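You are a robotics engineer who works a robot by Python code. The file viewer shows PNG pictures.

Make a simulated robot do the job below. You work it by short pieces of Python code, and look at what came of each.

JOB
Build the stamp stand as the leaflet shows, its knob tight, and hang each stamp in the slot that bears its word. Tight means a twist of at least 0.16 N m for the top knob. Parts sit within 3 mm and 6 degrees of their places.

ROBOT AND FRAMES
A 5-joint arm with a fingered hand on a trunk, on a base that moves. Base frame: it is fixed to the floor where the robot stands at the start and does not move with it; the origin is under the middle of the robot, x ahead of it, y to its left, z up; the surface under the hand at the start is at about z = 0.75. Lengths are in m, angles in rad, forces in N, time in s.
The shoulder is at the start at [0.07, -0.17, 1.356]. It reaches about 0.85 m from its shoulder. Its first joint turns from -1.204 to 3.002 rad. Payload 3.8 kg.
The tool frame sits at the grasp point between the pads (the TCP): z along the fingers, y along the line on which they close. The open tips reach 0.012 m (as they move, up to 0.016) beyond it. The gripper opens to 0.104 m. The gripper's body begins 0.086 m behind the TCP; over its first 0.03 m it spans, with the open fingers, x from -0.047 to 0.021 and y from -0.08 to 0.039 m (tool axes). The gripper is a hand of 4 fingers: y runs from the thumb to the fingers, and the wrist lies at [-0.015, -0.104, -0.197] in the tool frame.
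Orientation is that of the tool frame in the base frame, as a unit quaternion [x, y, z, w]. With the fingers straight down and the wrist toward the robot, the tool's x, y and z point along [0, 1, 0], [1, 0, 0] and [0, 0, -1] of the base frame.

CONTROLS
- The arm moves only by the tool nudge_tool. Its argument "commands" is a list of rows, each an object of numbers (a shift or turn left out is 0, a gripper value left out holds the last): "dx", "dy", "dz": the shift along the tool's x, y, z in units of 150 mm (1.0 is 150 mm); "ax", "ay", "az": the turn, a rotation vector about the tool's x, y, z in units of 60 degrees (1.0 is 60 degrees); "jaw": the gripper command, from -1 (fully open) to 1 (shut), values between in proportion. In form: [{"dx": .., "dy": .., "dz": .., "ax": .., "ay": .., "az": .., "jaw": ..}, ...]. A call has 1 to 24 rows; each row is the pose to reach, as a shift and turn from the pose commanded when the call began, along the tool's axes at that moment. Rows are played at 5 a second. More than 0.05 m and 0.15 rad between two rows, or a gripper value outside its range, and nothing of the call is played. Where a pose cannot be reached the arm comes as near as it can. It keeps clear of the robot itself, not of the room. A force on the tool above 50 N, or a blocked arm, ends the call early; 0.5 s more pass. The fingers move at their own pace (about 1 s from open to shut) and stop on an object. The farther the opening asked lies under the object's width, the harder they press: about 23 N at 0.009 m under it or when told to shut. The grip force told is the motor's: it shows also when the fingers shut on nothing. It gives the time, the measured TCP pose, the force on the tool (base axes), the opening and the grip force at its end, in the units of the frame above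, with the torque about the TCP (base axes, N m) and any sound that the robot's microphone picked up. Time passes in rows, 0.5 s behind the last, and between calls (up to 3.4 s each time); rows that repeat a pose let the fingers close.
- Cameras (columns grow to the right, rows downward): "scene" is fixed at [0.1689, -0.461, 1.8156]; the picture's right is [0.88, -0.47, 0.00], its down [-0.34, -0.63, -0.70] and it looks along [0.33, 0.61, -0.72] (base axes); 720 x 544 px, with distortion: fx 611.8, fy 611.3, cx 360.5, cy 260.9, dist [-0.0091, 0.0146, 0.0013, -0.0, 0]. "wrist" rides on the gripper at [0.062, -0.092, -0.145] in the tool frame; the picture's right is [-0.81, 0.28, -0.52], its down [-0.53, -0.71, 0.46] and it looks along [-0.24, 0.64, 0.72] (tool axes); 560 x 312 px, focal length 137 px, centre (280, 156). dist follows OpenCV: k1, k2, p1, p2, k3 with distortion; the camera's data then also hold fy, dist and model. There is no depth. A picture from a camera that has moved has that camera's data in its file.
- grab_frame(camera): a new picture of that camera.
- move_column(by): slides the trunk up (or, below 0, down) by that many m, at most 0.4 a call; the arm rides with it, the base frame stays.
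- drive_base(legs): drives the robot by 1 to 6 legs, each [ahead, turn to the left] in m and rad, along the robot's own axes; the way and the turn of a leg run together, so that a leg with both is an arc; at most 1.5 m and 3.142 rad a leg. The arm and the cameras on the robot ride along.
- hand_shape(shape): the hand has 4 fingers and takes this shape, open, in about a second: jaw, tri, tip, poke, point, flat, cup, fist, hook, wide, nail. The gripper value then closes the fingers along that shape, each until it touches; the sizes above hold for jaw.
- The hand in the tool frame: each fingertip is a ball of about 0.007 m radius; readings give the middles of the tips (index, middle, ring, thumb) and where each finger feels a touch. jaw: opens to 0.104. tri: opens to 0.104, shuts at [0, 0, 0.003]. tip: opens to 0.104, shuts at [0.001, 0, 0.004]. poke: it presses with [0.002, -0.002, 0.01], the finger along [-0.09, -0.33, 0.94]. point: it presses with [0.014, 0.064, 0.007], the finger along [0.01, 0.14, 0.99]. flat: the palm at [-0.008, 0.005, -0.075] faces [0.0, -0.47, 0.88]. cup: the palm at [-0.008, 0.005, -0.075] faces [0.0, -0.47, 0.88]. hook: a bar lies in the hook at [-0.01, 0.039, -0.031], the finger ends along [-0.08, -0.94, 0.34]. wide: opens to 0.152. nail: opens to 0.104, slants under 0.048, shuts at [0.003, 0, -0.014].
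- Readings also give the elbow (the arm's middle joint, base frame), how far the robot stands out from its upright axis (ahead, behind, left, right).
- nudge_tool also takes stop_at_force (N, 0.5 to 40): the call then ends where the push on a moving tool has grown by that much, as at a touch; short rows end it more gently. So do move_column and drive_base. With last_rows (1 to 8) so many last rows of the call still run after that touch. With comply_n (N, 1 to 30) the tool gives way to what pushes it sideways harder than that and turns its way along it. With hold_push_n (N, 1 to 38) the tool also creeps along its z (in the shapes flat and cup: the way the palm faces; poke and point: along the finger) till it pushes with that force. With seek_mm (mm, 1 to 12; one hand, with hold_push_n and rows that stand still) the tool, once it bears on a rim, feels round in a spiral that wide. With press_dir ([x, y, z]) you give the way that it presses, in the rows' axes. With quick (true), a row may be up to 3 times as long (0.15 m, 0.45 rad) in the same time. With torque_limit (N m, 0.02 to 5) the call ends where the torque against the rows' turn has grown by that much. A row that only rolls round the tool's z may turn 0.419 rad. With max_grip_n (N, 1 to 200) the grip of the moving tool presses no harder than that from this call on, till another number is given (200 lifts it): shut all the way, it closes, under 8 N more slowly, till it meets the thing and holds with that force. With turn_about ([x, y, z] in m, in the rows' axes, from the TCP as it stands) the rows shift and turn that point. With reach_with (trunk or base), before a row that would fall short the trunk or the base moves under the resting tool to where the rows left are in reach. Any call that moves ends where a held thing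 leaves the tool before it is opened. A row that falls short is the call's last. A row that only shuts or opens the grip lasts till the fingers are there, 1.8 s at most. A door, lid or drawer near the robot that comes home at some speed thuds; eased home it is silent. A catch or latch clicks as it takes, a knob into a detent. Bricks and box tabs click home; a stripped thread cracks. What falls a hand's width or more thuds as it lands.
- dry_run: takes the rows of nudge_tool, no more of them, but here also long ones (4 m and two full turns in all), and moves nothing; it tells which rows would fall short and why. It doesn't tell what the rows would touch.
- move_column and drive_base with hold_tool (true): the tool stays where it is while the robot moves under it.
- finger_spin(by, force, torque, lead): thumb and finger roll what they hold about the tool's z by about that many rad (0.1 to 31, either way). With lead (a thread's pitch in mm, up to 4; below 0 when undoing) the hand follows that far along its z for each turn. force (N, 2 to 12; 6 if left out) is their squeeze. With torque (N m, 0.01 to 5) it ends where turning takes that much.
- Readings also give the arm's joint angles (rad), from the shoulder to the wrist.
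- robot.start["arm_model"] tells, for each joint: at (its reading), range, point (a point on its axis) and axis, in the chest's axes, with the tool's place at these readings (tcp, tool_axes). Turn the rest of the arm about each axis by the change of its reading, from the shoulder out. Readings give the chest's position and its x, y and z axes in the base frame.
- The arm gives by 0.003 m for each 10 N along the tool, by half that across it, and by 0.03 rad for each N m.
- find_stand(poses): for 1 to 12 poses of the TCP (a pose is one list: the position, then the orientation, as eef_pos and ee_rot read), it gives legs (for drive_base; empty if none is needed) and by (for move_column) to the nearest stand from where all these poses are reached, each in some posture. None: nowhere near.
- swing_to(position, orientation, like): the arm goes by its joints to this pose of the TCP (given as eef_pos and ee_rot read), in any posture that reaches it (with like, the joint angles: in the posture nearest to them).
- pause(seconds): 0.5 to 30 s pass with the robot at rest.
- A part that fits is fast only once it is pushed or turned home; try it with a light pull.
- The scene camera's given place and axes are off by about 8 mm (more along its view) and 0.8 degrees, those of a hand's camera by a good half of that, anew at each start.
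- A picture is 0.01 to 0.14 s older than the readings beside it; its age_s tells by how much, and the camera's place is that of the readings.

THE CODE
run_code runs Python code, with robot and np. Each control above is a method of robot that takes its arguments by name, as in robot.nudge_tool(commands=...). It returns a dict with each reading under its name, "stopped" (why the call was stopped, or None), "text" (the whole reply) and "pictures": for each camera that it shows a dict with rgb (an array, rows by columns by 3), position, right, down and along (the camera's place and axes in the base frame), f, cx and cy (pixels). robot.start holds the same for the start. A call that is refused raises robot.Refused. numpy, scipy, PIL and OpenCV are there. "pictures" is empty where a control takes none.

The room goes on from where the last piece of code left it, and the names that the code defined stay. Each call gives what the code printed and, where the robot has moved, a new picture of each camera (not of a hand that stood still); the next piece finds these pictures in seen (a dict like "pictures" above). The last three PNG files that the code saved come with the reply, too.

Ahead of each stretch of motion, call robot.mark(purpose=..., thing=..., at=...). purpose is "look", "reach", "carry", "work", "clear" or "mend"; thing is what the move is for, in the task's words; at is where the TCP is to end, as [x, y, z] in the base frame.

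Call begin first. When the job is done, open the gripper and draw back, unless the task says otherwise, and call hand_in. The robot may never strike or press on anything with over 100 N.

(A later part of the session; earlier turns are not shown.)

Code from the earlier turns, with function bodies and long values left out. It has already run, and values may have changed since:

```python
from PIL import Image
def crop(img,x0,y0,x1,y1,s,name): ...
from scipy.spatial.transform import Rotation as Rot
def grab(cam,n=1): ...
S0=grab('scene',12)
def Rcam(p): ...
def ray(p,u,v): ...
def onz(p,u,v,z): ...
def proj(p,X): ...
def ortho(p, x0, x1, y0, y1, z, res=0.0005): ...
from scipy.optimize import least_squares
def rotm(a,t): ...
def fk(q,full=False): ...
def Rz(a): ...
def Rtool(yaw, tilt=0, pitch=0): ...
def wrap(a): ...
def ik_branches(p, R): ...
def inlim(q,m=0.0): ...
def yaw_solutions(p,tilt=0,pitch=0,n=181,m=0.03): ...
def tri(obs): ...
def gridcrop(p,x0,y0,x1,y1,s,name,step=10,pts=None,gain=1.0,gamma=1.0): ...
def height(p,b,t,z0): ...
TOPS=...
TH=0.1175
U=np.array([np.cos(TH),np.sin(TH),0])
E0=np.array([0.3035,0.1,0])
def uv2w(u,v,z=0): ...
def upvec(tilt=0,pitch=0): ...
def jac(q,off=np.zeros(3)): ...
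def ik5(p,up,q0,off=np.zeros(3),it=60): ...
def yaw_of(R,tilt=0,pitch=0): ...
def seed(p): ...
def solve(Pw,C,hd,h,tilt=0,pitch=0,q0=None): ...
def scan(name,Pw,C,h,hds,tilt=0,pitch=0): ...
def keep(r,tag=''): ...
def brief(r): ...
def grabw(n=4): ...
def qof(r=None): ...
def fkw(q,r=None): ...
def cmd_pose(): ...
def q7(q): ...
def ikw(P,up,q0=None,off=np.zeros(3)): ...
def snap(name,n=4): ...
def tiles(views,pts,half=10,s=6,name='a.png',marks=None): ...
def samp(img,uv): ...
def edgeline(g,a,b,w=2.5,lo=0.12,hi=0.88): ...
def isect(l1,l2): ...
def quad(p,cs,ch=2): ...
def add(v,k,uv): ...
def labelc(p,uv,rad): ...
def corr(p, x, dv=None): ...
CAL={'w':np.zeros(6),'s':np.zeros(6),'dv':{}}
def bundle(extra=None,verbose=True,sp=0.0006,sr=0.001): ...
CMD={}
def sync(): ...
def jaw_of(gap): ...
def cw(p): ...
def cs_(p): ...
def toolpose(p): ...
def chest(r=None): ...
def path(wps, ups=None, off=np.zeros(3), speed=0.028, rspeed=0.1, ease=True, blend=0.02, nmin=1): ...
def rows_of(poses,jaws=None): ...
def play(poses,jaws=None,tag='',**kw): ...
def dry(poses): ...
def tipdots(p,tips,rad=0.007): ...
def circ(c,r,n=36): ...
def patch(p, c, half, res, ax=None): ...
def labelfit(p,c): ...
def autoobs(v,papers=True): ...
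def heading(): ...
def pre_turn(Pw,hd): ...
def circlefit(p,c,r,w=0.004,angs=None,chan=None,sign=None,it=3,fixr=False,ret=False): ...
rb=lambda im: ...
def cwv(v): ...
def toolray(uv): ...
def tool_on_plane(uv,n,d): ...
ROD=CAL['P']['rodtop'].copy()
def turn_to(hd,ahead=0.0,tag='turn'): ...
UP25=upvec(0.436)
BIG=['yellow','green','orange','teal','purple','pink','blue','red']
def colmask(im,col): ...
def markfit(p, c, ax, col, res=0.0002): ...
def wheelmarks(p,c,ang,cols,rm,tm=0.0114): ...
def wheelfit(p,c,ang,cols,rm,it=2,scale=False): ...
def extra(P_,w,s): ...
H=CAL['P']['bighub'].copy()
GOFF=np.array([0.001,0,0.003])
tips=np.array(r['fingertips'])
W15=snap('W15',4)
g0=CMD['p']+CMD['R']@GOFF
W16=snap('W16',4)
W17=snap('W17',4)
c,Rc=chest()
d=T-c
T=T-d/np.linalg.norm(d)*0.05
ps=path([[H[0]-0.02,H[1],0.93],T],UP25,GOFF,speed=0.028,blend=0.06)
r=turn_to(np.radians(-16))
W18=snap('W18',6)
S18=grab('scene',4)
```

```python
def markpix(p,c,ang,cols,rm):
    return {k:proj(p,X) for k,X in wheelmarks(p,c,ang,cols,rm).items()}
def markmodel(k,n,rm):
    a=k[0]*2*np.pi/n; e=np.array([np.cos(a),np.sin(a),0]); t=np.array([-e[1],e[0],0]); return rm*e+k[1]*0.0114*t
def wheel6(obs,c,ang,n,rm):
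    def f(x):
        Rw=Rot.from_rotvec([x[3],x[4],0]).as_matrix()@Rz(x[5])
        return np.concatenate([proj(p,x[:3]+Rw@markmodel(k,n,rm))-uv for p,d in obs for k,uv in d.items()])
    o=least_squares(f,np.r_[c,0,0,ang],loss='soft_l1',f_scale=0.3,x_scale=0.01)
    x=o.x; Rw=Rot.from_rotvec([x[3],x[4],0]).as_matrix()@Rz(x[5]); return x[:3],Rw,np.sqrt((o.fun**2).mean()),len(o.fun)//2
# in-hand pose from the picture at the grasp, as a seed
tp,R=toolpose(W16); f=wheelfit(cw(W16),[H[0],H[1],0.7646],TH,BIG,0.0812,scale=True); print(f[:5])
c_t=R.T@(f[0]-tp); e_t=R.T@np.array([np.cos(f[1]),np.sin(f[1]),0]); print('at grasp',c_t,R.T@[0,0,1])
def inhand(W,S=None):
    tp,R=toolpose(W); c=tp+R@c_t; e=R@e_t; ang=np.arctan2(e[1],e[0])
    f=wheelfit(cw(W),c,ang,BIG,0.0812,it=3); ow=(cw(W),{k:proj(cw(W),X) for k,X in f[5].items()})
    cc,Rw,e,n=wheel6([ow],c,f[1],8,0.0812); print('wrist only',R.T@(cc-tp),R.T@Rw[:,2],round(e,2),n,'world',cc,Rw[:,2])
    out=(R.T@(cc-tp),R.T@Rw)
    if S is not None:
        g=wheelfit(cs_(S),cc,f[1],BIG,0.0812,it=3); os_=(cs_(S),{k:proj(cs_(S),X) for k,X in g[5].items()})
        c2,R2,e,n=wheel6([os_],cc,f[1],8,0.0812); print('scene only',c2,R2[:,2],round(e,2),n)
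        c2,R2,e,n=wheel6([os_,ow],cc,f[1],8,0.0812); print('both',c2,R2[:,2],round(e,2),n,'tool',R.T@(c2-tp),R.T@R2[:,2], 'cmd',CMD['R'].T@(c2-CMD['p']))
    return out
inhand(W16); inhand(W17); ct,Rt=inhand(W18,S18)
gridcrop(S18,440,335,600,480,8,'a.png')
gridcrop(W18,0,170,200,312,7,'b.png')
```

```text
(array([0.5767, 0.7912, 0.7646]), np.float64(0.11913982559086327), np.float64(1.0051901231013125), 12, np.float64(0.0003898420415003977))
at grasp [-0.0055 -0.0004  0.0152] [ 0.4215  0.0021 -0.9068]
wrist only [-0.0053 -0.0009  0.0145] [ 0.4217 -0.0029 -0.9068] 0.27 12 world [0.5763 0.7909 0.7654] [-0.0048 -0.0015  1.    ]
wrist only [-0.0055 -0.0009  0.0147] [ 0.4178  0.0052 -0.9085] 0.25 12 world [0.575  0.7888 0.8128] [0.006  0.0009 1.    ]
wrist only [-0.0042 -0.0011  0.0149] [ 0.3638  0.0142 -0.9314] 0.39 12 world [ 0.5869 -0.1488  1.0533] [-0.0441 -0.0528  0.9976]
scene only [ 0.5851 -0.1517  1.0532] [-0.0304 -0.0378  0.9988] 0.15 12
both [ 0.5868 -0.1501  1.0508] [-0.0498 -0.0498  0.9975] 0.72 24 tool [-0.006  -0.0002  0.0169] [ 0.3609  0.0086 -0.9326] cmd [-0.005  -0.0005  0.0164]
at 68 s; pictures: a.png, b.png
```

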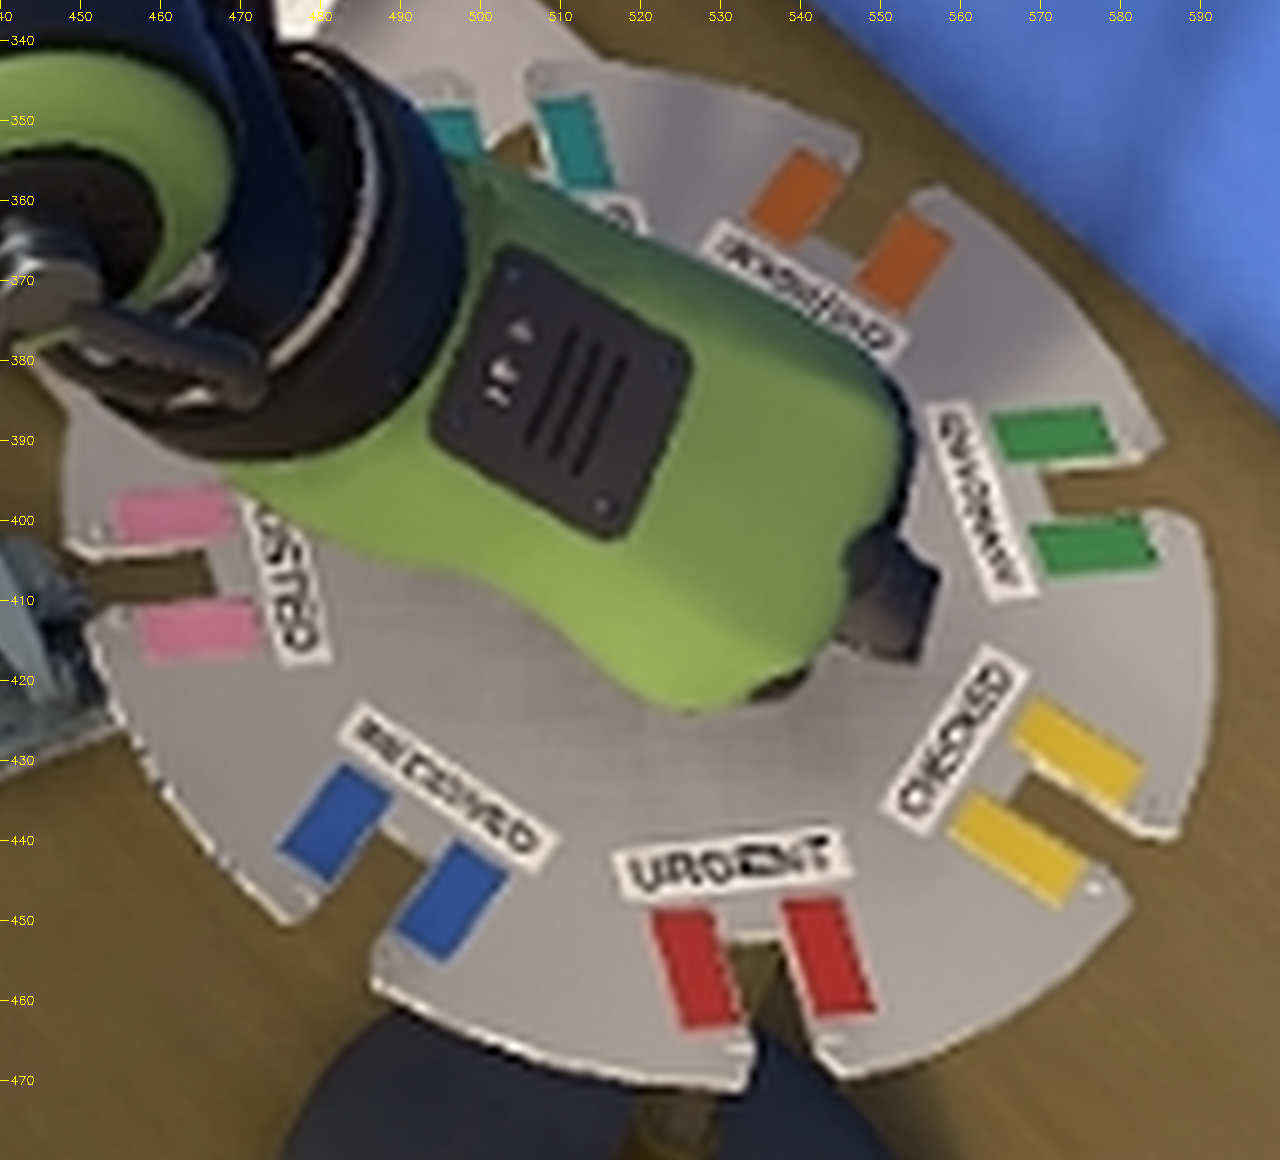

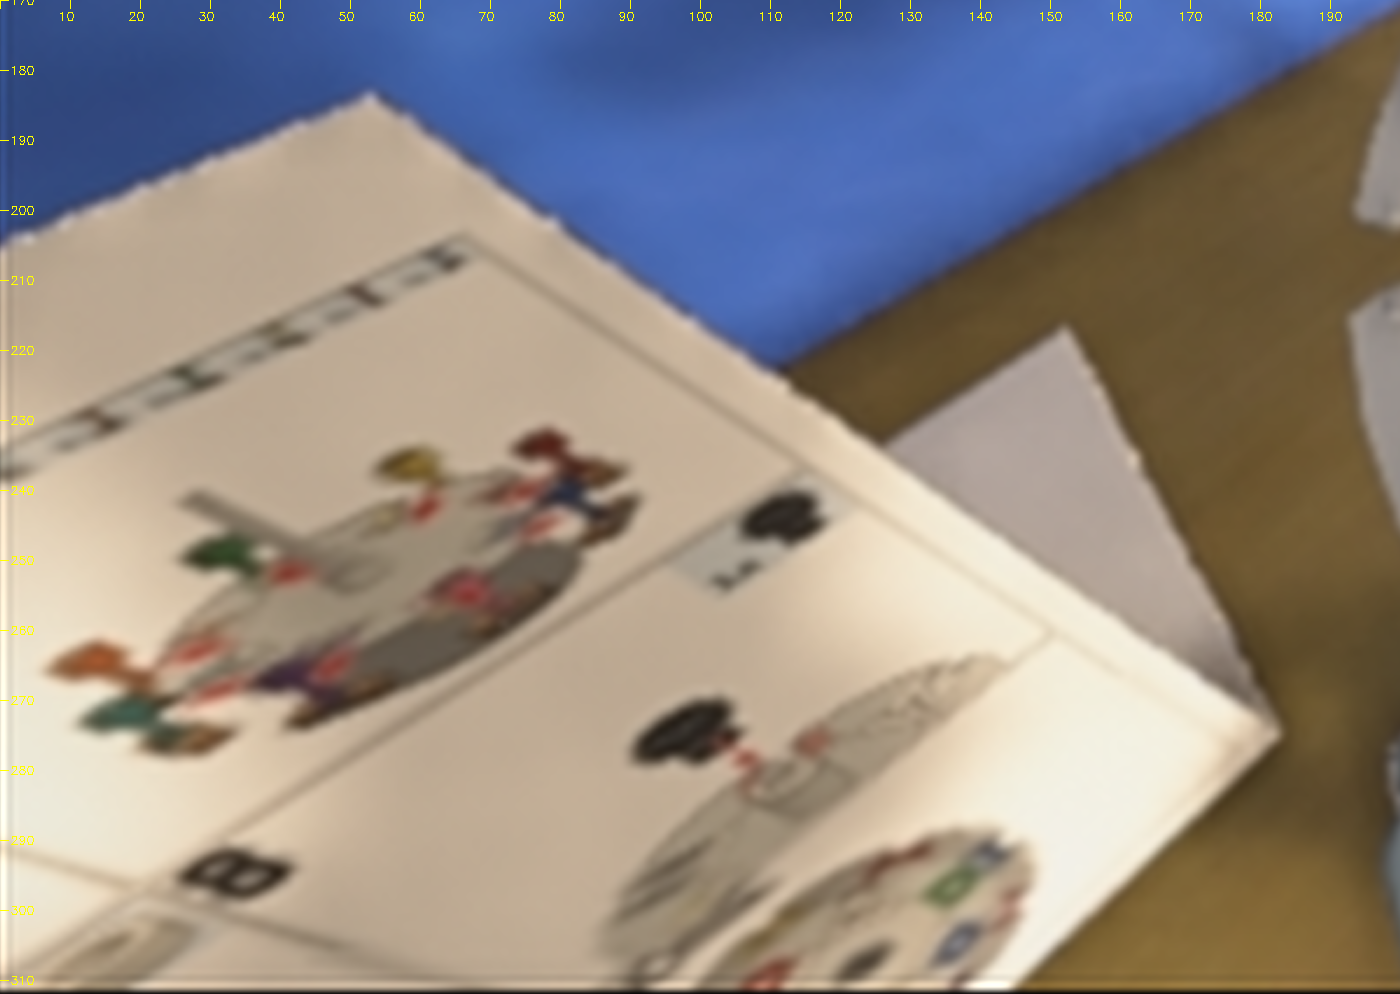

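```python
nt=np.array([0.367,0.012,-0.93]); nt/=np.linalg.norm(nt); bore=ct-0.003*nt
ps=path([ROD+[0,0,0.03],ROD+[0,0,0.008]],nt,bore,speed=0.015); dry(ps)
r=play(ps,None,'over rod big'); print(r['fingertips'])
W19=snap('W19',6); S19=grab('scene',4); ct,Rt=inhand(W19,S19); print(ROD, CMD['p']+CMD['R']@ct)
gridcrop(W19,250,150,310,210,14,'a.png',gamma=0.7)
```

```text
dry: every row is in reach
t 69.7 pos [0.6242, -0.1825, 1.0192] up_tool [ 0.368  0.008 -0.93 ] yaw -54.7 F [0.7, -0.4, -2.6] T [-0.04, 0.01, -0.04] gap 0.0166 grip 17.9 stopped None
  >> ['touch: [[0.0078, 0.0132, 0.0047], [-0.0059, 0.0102, 0.0075], -, [0.0023, -0.0099, 0.003]]']
[[0.0088, 0.0169, 0.0042], [-0.0099, 0.0145, 0.0028], [-0.025, -0.0042, -0.0661], [0.0014, -0.0151, 0.0034]]
wrist only [-0.0018 -0.0012  0.0159] [ 0.2974  0.0685 -0.9523] 0.33 11 world [ 0.6252 -0.1791  1.0033] [-0.0258 -0.0924  0.9954]
scene only [ 0.6259 -0.1808  1.0034] [-0.024  -0.0726  0.9971] 0.2 12
both [ 0.6259 -0.1798  1.0025] [-0.0267 -0.0777  0.9966] 0.59 23 tool [-0.002  -0.0002  0.0167] [ 0.3051  0.056  -0.9507] cmd [-0.0019 -0.0009  0.0164]
[ 0.6236 -0.1812  0.9921] [ 0.6256 -0.1797  1.0031]
at 70 s; pictures: scene, wrist, a.png
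```

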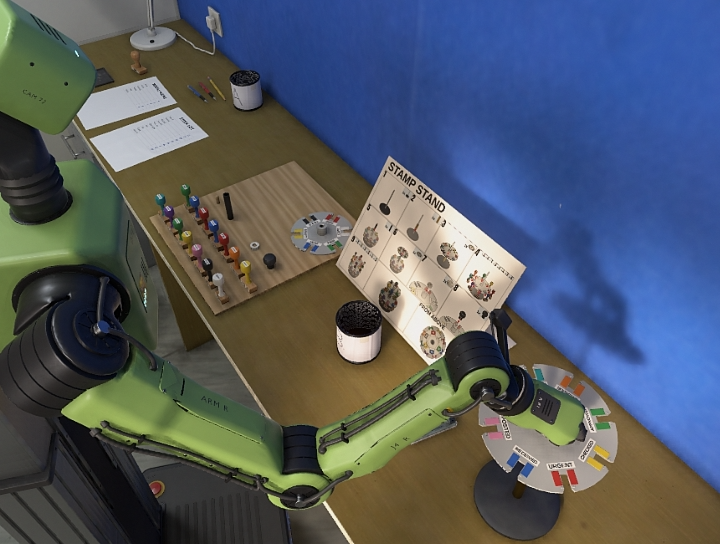

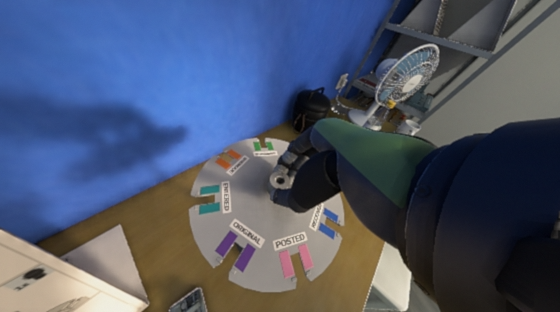

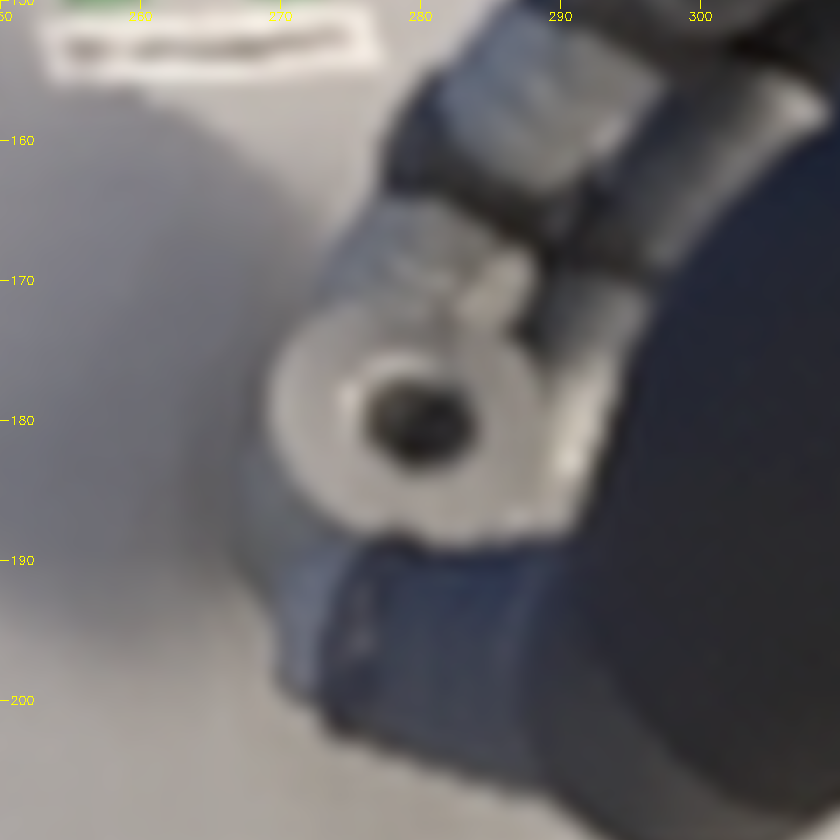

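```python
nw=np.array([0.302,0.06,-0.951]); nw/=np.linalg.norm(nw)
ctm=np.array([-0.0019,-0.001,0.016]); bore=ctm-0.003*nw; gpw=ctm+0.014*nw; print(bore,gpw)
nh=np.array([0.325,0.04,-0.945]); nh/=np.linalg.norm(nh)
ps1=path([ROD+[0,0,0.004],ROD+[0,0,-0.008]],nh,bore,speed=0.003,ease=False,blend=0.002)
sv=dict(CMD); CMD['p'],CMD['R']=ps1[-1]
ps2=path([ROD+[0,0,-0.008+0.017-0.016],ROD+[0,0,-0.03]],nh,gpw,speed=0.004,ease=False,blend=0.002); CMD.update(sv)
r=play(ps1+ps2,None,'thread big',stop_at_force=3.0); print(r['fingertips'],'bore',CMD['p']+CMD['R']@bore)
W20=snap('W20',4); S20=grab('scene',4); ct,Rt=inhand(W20,S20)
gridcrop(W20,250,140,310,210,12,'a.png',gamma=0.7)
```

```text
[-0.0028 -0.0012  0.0189] [ 0.0023 -0.0002  0.0027]
t 73.8 pos [0.6221, -0.184, 0.9638] up_tool [ 0.326  0.038 -0.945] yaw -50.6 F [-1.8, -1.3, -1.5] T [-0.07, 0.07, 0.02] gap 0.0156 grip 17.9 stopped stopped in row 16: the force on the tool changed by as much as was asked; the commanded pose now lies on the row's line, as far along as the tool got
  >> ['touch: [[0.008, 0.0121, 0.0037], [-0.005, 0.0117, 0.0084], -, [0.0002, -0.0106, 0.0042]]', "stopped in row 16: the force on the tool changed by as much as was asked; the commanded pose now lies on the row's line, as far along as the tool got"]
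[[0.0094, 0.0157, 0.0046], [-0.0092, 0.0153, 0.0036], [-0.025, -0.0042, -0.0661], [-0.0011, -0.0152, 0.0034]] bore [ 0.6236 -0.1809  0.9456]
wrist only [-0.0025 -0.0013  0.0165] [ 0.3061  0.039  -0.9512] 0.37 12 world [ 0.6228 -0.1816  0.9486] [-0.015  -0.0136  0.9998]
scene only [ 0.6215 -0.1834  0.9492] [-0.0124 -0.0091  0.9999] 0.33 12
both [ 0.6227 -0.1823  0.9474] [-0.0197 -0.0206  0.9996] 0.5 24 tool [-0.0033 -0.0008  0.0174] [ 0.2983  0.0415 -0.9536] cmd [-0.0037 -0.0006  0.0167]
at 74 s; pictures: scene, wrist, a.png
```

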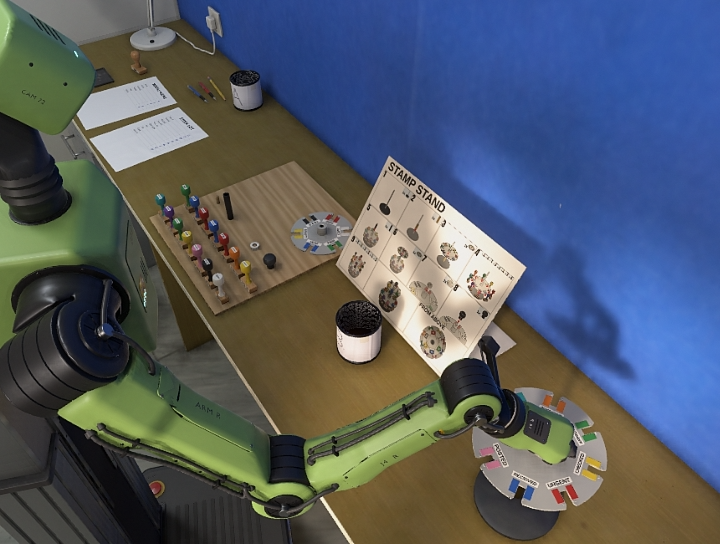

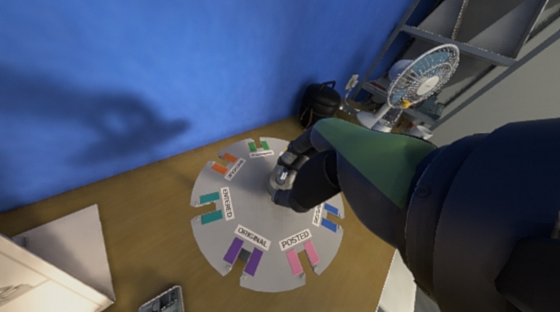

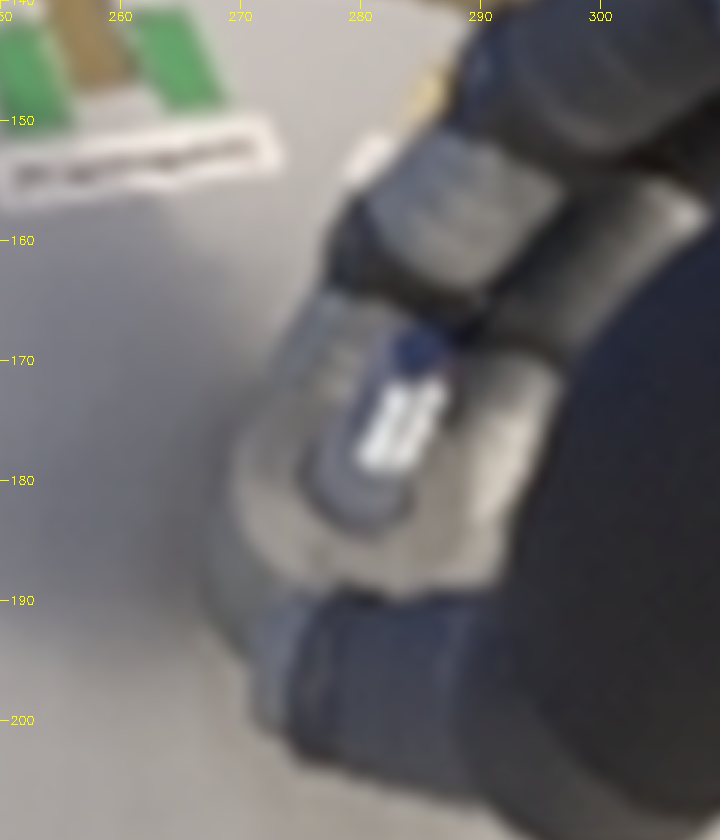

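```python
g=CMD['p']+CMD['R']@gpw; RX=g[:2]+np.array([-0.0007,-0.0005]); print(g,RX)
UP26=upvec(0.45)
ps=path([[*RX,g[2]-0.025],[*RX,0.848]],[UP26,UP26],gpw,speed=0.007,rspeed=0.04,ease=False,blend=0.004); print(len(ps))
r=play(ps,None,'down big',stop_at_force=5.0,max_grip_n=8); print(r['fingertips'],'gp',CMD['p']+CMD['R']@gpw)
W21=snap('W21',4); S21=grab('scene',4); ct,Rt=inhand(W21,S21)
gridcrop(W21,220,60,340,220,6,'a.png',gamma=0.7)
```

```text
[ 0.6235 -0.1814  0.9626] [ 0.6228 -0.1819]
18
t 79.0 pos [0.6205, -0.1838, 0.8588] up_tool [ 0.439 -0.003 -0.898] yaw -57.2 F [0.9, -1.8, -0.8] T [-0.01, -0.01, -0.04] gap 0.0186 grip 8.0 stopped stopped in row 18: the force on the tool changed by as much as was asked; the commanded pose now lies on the row's line, as far along as the tool got
  >> ['touch: [[0.0076, 0.0125, 0.0041], [-0.0058, 0.0117, 0.0077], -, [0.0013, -0.0105, 0.0025]]', "stopped in row 18: the force on the tool changed by as much as was asked; the commanded pose now lies on the row's line, as far along as the tool got"]
[[0.0091, 0.0167, 0.0038], [-0.0083, 0.0165, 0.0036], [-0.025, -0.0042, -0.0661], [0.0001, -0.016, 0.0036]] gp [ 0.6226 -0.1817  0.8561]
wrist only [-0.0041 -0.0007  0.016 ] [ 0.4228  0.001  -0.9062] 0.42 12 world [ 0.6225 -0.1819  0.8428] [-0.0129 -0.0111  0.9999]
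scene only [ 0.6217 -0.1828  0.8434] [-0.0107 -0.0004  0.9999] 0.16 11
both [ 0.6225 -0.1822  0.8422] [-0.015  -0.0109  0.9998] 0.39 23 tool [-0.0045 -0.0005  0.0165] [ 0.4213 -0.0004 -0.9069] cmd [-0.0041  0.0002  0.0151]
at 79 s; pictures: scene, wrist, a.png
```

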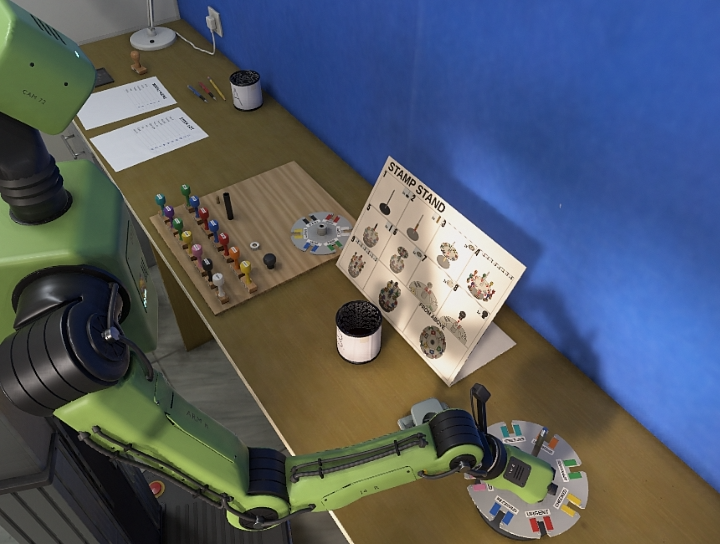

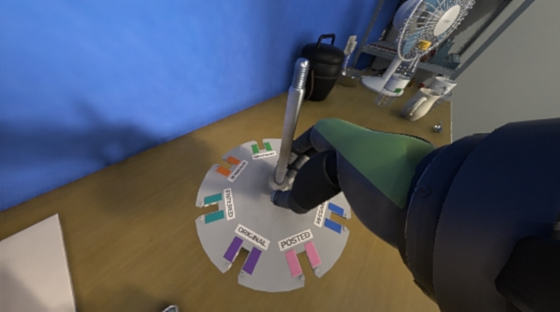

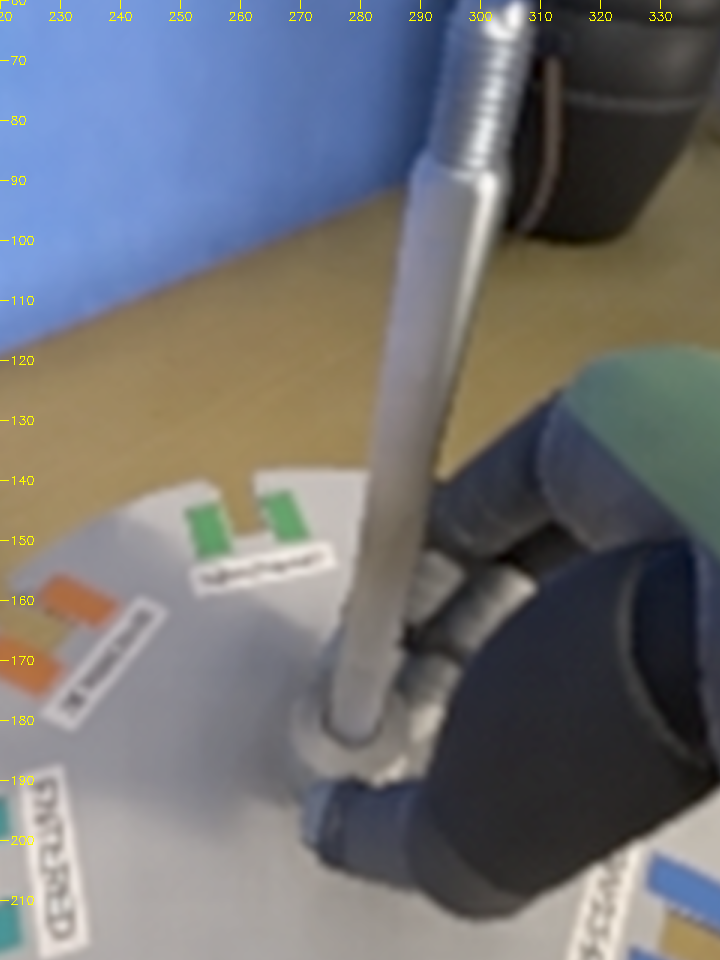

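```python
C=chest()[0][:2]; hh=chest()[0][2]; UP0=upvec(0,0)
e=(toolpose(W21)[1]@Rt)[:,0]; print('yellow at',np.degrees(np.arctan2(e[1],e[0])))
def hd_for(P,ych):
    d=np.array(P[:2])-C; return np.arctan2(d[1],d[0])-np.arcsin(ych/np.linalg.norm(d))
for k in TOPS:
    P=CAL['P'][k]-[0,0,0.01]; s='%-8s r=%.2f'%(k,np.linalg.norm(P[:2]-C))
    for ych in (-0.2,-0.13,-0.06,0.0):
        hd=hd_for(P,ych); ok,q,y,sv,el,p=solve(P,C,hd,hh)
        s+=' | hd %3.0f D %3.0f q1 %.2f q2 %.2f %s'%(np.degrees(hd),np.degrees(y-TH),q[0],q[1],'' if ok else 'X')
    print(s)
for hd in (-25,-20,-15):
    s='hd %d'%hd
    for ph,rr in ((158,.125),(158,.082),(-150,.125),(-150,.082),(-120,.082),(-100,.082),(-80,.082)):
        P=[ROD[0]+rr*np.cos(np.radians(ph)),ROD[1]+rr*np.sin(np.radians(ph)),0.86]; ok,q,y,sv,el,p=solve(P,C,np.radians(hd),hh)
        s+=' | %d: yaw %.0f q4 %.2f%s'%(ph,np.degrees(y),q[2],'' if ok else 'X')
    print(s)
# self-clearance of the arm for such chest-frame poses (dry runs only)
c,Rc=chest()
for x in (0.42,0.47,0.55,0.65):
    for ych in (-0.13,-0.06,0.0):
        for z in (0.83,):
            try:
                ps=path([c*[1,1,0]+Rc@[x,ych,z]],UP0,speed=0.05,rspeed=0.15); print(x,ych,path.Q[-1][:2].round(2),end=' '); dry(ps)
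            except Exception as ex: print(x,ych,'ERR',ex)
```

```text
yellow at -65.99689438891991
teal     r=0.66 | hd  87 D  73 q1 0.45 q2 0.08  | hd  81 D  78 q1 0.52 q2 -0.04  | hd  75 D  82 q1 0.58 q2 -0.14  | hd  69 D  85 q1 0.63 q2 -0.23 
purple   r=0.61 | hd  86 D  71 q1 0.29 q2 0.09  | hd  79 D  76 q1 0.36 q2 -0.04  | hd  73 D  81 q1 0.42 q2 -0.16  | hd  67 D  85 q1 0.46 q2 -0.26 
greenA   r=0.57 | hd  85 D  70 q1 0.15 q2 0.10  | hd  77 D  75 q1 0.22 q2 -0.05  | hd  70 D  80 q1 0.27 q2 -0.18  | hd  64 D  85 q1 0.31 q2 -0.29 
yellowA  r=0.52 | hd  83 D  68 q1 0.01 q2 0.11  | hd  75 D  73 q1 0.08 q2 -0.06  | hd  67 D  78 q1 0.14 q2 -0.21  | hd  61 D  83 q1 0.18 q2 -0.32 
pink     r=0.48 | hd  82 D  66 q1 -0.13 q2 0.13  | hd  73 D  71 q1 -0.05 q2 -0.07  | hd  64 D  76 q1 0.01 q2 -0.24  | hd  57 D  81 q1 0.06 q2 -0.36 
black    r=0.43 | hd  79 D  64 q1 -0.28 q2 0.16  | hd  69 D  68 q1 -0.17 q2 -0.08  | hd  60 D  73 q1 -0.11 q2 -0.27  | hd  52 D  78 q1 -0.07 q2 -0.40 X
white    r=0.40 | hd  77 D  61 q1 -0.42 q2 0.18  | hd  65 D  64 q1 -0.30 q2 -0.09  | hd  55 D  68 q1 -0.23 q2 -0.30  | hd  46 D  74 q1 -0.18 q2 -0.40 X
greenB   r=0.70 | hd  81 D  68 q1 0.57 q2 0.07  | hd  75 D  72 q1 0.64 q2 -0.04  | hd  69 D  75 q1 0.71 q2 -0.13  | hd  64 D  78 q1 0.78 q2 -0.21 
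blueB1   r=0.65 | hd  80 D  66 q1 0.41 q2 0.08  | hd  73 D  70 q1 0.47 q2 -0.04  | hd  67 D  75 q1 0.53 q2 -0.15  | hd  62 D  78 q1 0.58 q2 -0.24 
redB1    r=0.61 | hd  78 D  63 q1 0.27 q2 0.09  | hd  71 D  68 q1 0.33 q2 -0.05  | hd  64 D  73 q1 0.39 q2 -0.17  | hd  59 D  77 q1 0.43 q2 -0.26 
blueB2   r=0.56 | hd  76 D  61 q1 0.14 q2 0.10  | hd  68 D  66 q1 0.21 q2 -0.05  | hd  61 D  71 q1 0.26 q2 -0.19  | hd  55 D  76 q1 0.30 q2 -0.29 
redB2    r=0.52 | hd  74 D  58 q1 0.01 q2 0.11  | hd  65 D  63 q1 0.09 q2 -0.06  | hd  58 D  69 q1 0.15 q2 -0.21  | hd  51 D  74 q1 0.19 q2 -0.32 
orange   r=0.48 | hd  71 D  55 q1 -0.10 q2 0.13  | hd  62 D  60 q1 -0.02 q2 -0.06  | hd  53 D  65 q1 0.04 q2 -0.23  | hd  46 D  71 q1 0.08 q2 -0.36 
yellowB  r=0.45 | hd  67 D  51 q1 -0.22 q2 0.15  | hd  58 D  56 q1 -0.12 q2 -0.07  | hd  48 D  61 q1 -0.06 q2 -0.25  | hd  41 D  67 q1 -0.02 q2 -0.39 
hd -25 | 158: yaw -18 q4 1.72 | 158: yaw -18 q4 1.53 | -150: yaw -35 q4 1.50 | -150: yaw -29 q4 1.38 | -120: yaw -31 q4 1.15 | -100: yaw -30 q4 0.95 | -80: yaw -28 q4 0.70
hd -20 | 158: yaw -22 q4 1.79 | 158: yaw -22 q4 1.61 | -150: yaw -39 q4 1.56 | -150: yaw -33 q4 1.46 | -120: yaw -35 q4 1.24 | -100: yaw -34 q4 1.06 | -80: yaw -31 q4 0.85
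hd -15 | 158: yaw -27 q4 1.84 | 158: yaw -27 q4 1.67 | -150: yaw -45 q4 1.62 | -150: yaw -38 q4 1.52 | -120: yaw -39 q4 1.32 | -100: yaw -38 q4 1.15 | -80: yaw -36 q4 0.97
0.42 -0.13 [-0.15 -0.07] dry: every row is in reach
0.42 -0.06 [-0.14 -0.28] dry: would fall short: row 8, 9 (row 8: the arm would meet the robot's body; short by 0.031 m and 0.157 rad; no clear posture reaches the last pose from here; with reach_with the robot looks for a place from which the rows are in reach)
0.42 0.0 ERR no IK at [ 0.4514  0.0921  0.8307  0.0027 -0.     -0.2494] q [-0.0913 -0.4014  2.0268 -1.4077 -0.6896]
0.47 -0.13 [-0.01 -0.06] dry: every row is in reach
0.47 -0.06 [ 0.01 -0.24] dry: would fall short: row 8, 9 (row 8: the arm would meet the robot's body; short by 0.017 m and 0.087 rad; no clear posture reaches the last pose from here; with reach_with the robot looks for a place from which the rows are in reach)
0.47 0.0 [ 0.04 -0.37] dry: would fall short: row 7, 8, 9, 10, 11 (row 7: the arm would meet the robot's body; short by 0.007 m and 0.035 rad; no clear posture reaches the last pose from here; with reach_with the robot looks for a place from which the rows are in reach)
0.55 -0.13 [ 0.22 -0.05] dry: every row is in reach
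0.55 -0.06 [ 0.24 -0.19] dry: would fall short: row 9 (row 9: the arm would meet the robot's body; short by 0.011 m and 0.07 rad; no clear posture reaches the last pose from here; it does with the base -0.1 m ahead and 0.0 to the left and the trunk moved by -0.15; with reach_with the robot looks for a place from which the rows are in reach)
0.55 0.0 [ 0.27 -0.3 ] dry: would fall short: row 7, 8, 9, 10 (row 7: the arm would meet the robot's body; short by 0.008 m and 0.052 rad; no clear posture reaches the last pose from here; with reach_with the robot looks for a place from which the rows are in reach)
0.65 -0.13 [ 0.52 -0.04] dry: every row is in reach
0.65 -0.06 [ 0.54 -0.15] dry: every row is in reach
0.65 0.0 [ 0.58 -0.24] dry: every row is in reach
at 79 s; pictures: scene, wrist
```

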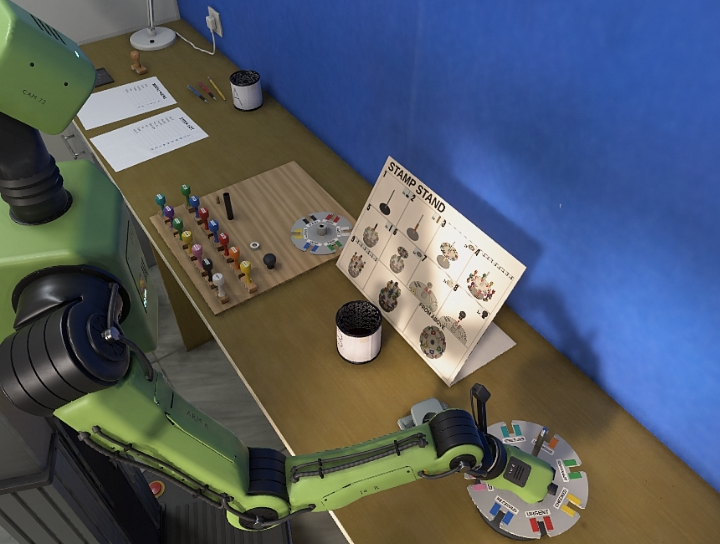

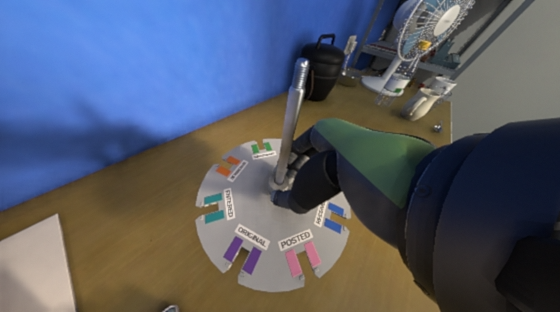

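```python
ROD[:2]=[0.6228,-0.1817]; ZBIG=0.8425
P=CAL['P']['pink']; hd=hd_for(P,-0.14); T=pre_turn([P[0],P[1],0.93],hd); print(np.degrees(hd),T)
robot.mark(purpose='clear',thing='big wheel',at=[float(x) for x in T])
left=CMD['R'][:,0].copy(); left[2]=0; left/=np.linalg.norm(left)
p0=CMD['p'].copy(); here=(CMD['p'].copy(),CMD['R'].copy())
w1=p0-0.012*left+[0,0,0.025]; w2=p0-0.045*left+[0,0,0.06]; w3=w2+(T-w2)*0.55
ps=path([w1,w2,w3,T],[UP26,UP26,upvec(0.35),UP0],speed=0.028,blend=0.02); dry(ps); print(len(ps))
for p,R in ps: print(p, 'rod in tool', (R.T@(np.array([ROD[0],ROD[1],min(0.992,p[2]+0.07)])-p)))
```

```text
73.8464732752176 [ 0.4429 -0.045   0.93  ]
dry: every row is in reach
16
[ 0.6146 -0.1871  0.8706] rod in tool [ 0.0393 -0.0002 -0.0588]
[ 0.602  -0.1952  0.8924] rod in tool [ 0.0528 -0.0014 -0.0522]
[ 0.586  -0.2038  0.9116] rod in tool [ 0.069  -0.0028 -0.0445]
[ 0.5668 -0.1899  0.9189] rod in tool [ 0.0775  0.0195 -0.0415]
[ 0.5496 -0.1698  0.9205] rod in tool [ 0.0796  0.0481 -0.0419]
[ 0.5324 -0.1497  0.922 ] rod in tool [ 0.0788  0.0773 -0.0436]
[ 0.5152 -0.1296  0.9235] rod in tool [ 0.0742  0.1069 -0.0451]
[ 0.5005 -0.1124  0.9248] rod in tool [ 0.0631  0.1334 -0.0498]
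[ 0.4912 -0.1015  0.9257] rod in tool [ 0.0484  0.1508 -0.0554]
[ 0.4828 -0.0916  0.9264] rod in tool [ 0.031   0.1656 -0.0602]
[ 0.4749 -0.0823  0.9271] rod in tool [ 0.0113  0.1782 -0.0639]
[ 0.4673 -0.0735  0.9278] rod in tool [-0.0105  0.1884 -0.0662]
[ 0.46   -0.065   0.9285] rod in tool [-0.034   0.1962 -0.0671]
[ 0.453  -0.0567  0.9291] rod in tool [-0.0588  0.2014 -0.0663]
[ 0.446  -0.0486  0.9297] rod in tool [-0.0846  0.204  -0.0637]
[ 0.4429 -0.045   0.93  ] rod in tool [-0.0965  0.2043 -0.062 ]
at 79 s; pictures: scene, wrist
```

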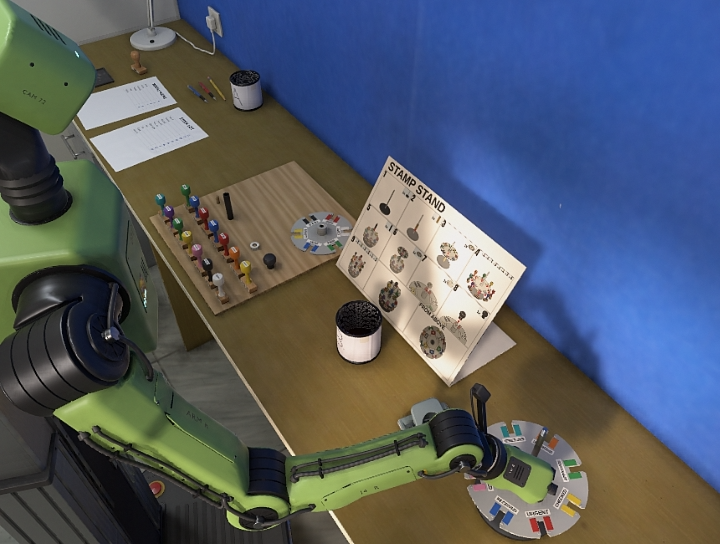

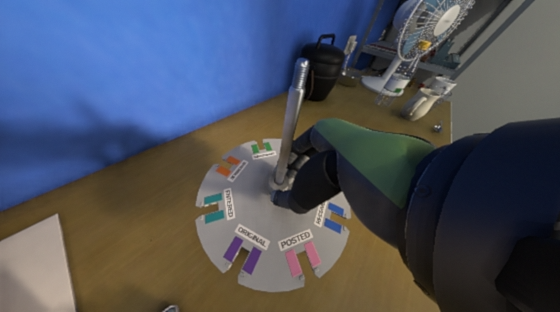

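```python
r=play([here]*3+ps,jaw_of(0.046),'release big'); print(r['fingertips'])
W22=snap('W22',4); S22=grab('scene',6)
WH={'ang':np.radians(-66)}
def wheelstate(S,W,z,cols,rm,ang):
    out=[]
    for p in ([cs_(S)] if S is not None else [])+([cw(W)] if W is not None else []):
        f=wheelfit(p,[ROD[0],ROD[1],z],ang,cols,rm,it=3)
        if f: print('  centre',f[0],'ang %.2f'%np.degrees(f[1]),'n',f[3],'rms %.4f'%f[4]); out.append(f)
        else: print('  no fit')
    return out
f=wheelstate(S22,W22,ZBIG,BIG,0.0815,WH['ang'])
gridcrop(S22,450,400,610,544,7,'a.png')
```

```text
t 84.3 pos [0.4436, -0.0444, 0.9299] up_tool [ 0.006 -0.001 -1.   ] yaw -11.8 F [0.5, 0.5, 1.4] T [0.01, 0.02, 0.0] gap 0.045 grip 0.0 stopped None
[[0.0097, 0.0294, 0.0039], [-0.0094, 0.0297, 0.004], [-0.0254, -0.0074, -0.0561], [-0.0001, -0.0306, 0.0031]]
  centre [ 0.6222 -0.1826  0.8425] ang -65.95 n 14 rms 0.0002
  no fit
at 84 s; pictures: scene, wrist, a.png
```

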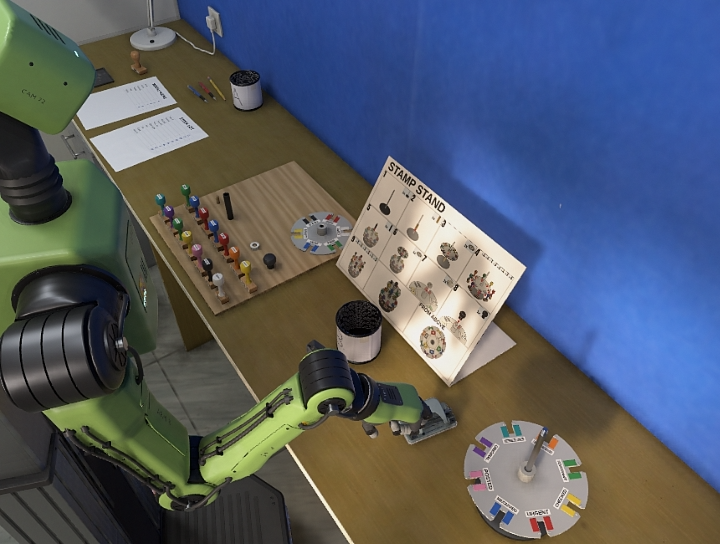

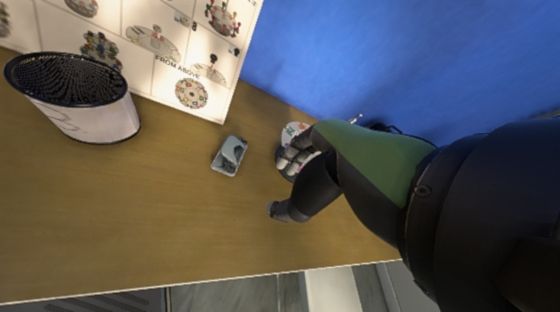

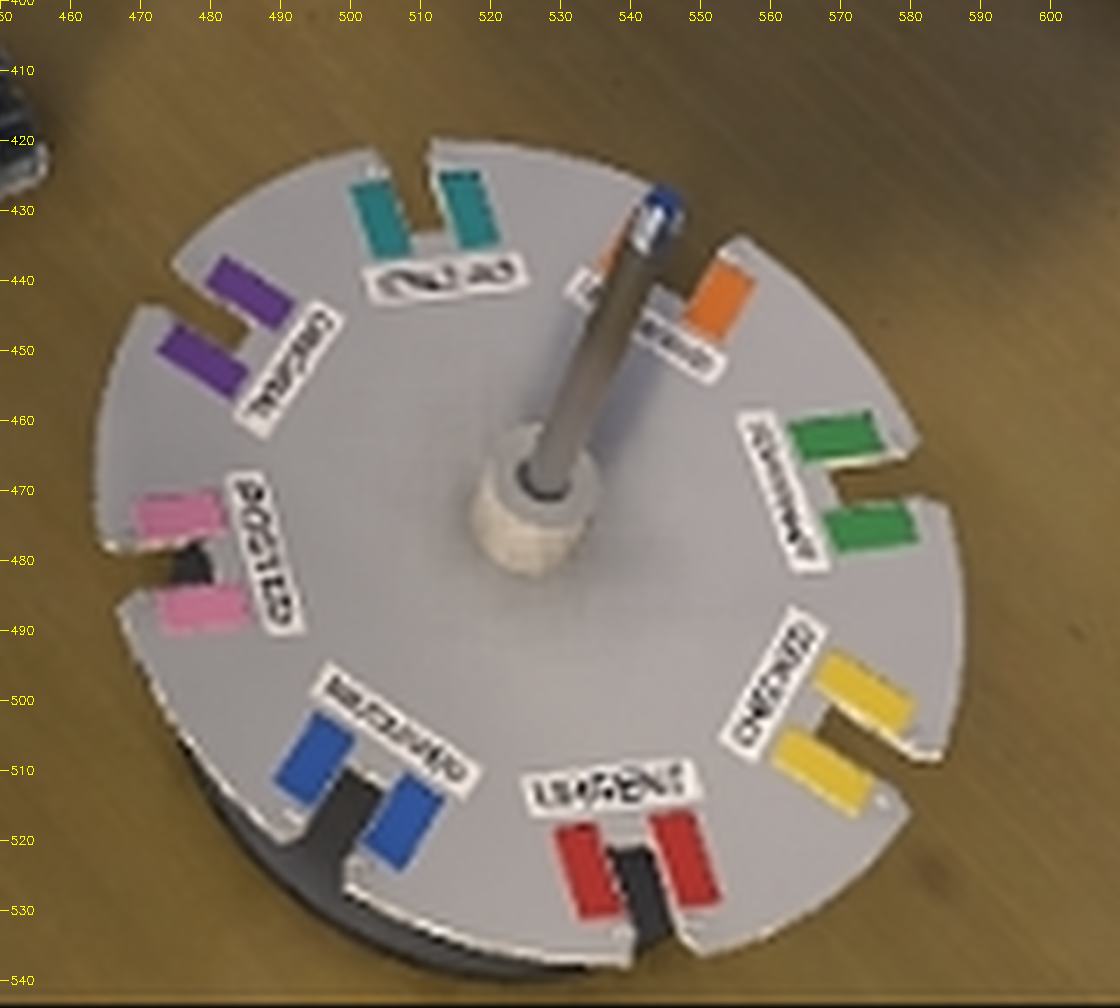

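```python
print('cup',height(cs_(S0),(359,346),(358.5,318),0.7545))
WH['ang']=f[0][1]
robot.mark(purpose='reach',thing='POSTED stamp',at=[float(P[0]),float(P[1]),0.83])
r=turn_to(hd)
W23=snap('W23',6); autoobs('W23')
gridcrop(W23,130,100,370,312,5,'a.png')
```

```text
cup (array([0.5319, 0.2388, 0.7545]), np.float64(0.0948), np.float64(0.45), 'mm/px', np.float64(2.15))
t 88.4 pos [0.3202, 0.598, 0.9316] up_tool [ 0.002 -0.002 -1.   ] yaw 75.1 F [-0.5, 0.4, -0.1] T [-0.01, 0.01, -0.01] gap 0.045 grip 0.0 stopped None
base [0.0449, 0.2111, 1.246] [0.0427, 0.2126, 1.2757] hd 71.34 gain 0.982
W23 [('teal', [2.1, -1.3]), ('purple', [1.9, -1.7]), ('greenA', [2.1, -0.9]), ('yellowA', [1.6, -1.0]), ('pink', [1.3, -0.9]), ('black', [1.4, -1.3]), ('greenB', [1.6, -1.6]), ('blueB1', [2.1, -1.6]), ('redB1', [1.5, -1.8]), ('redB2', [2.1, -0.8]), ('orange', [1.7, -1.1]), ('yellowB', [1.9, -1.0])] 20
at 88 s; pictures: scene, wrist, a.png
```

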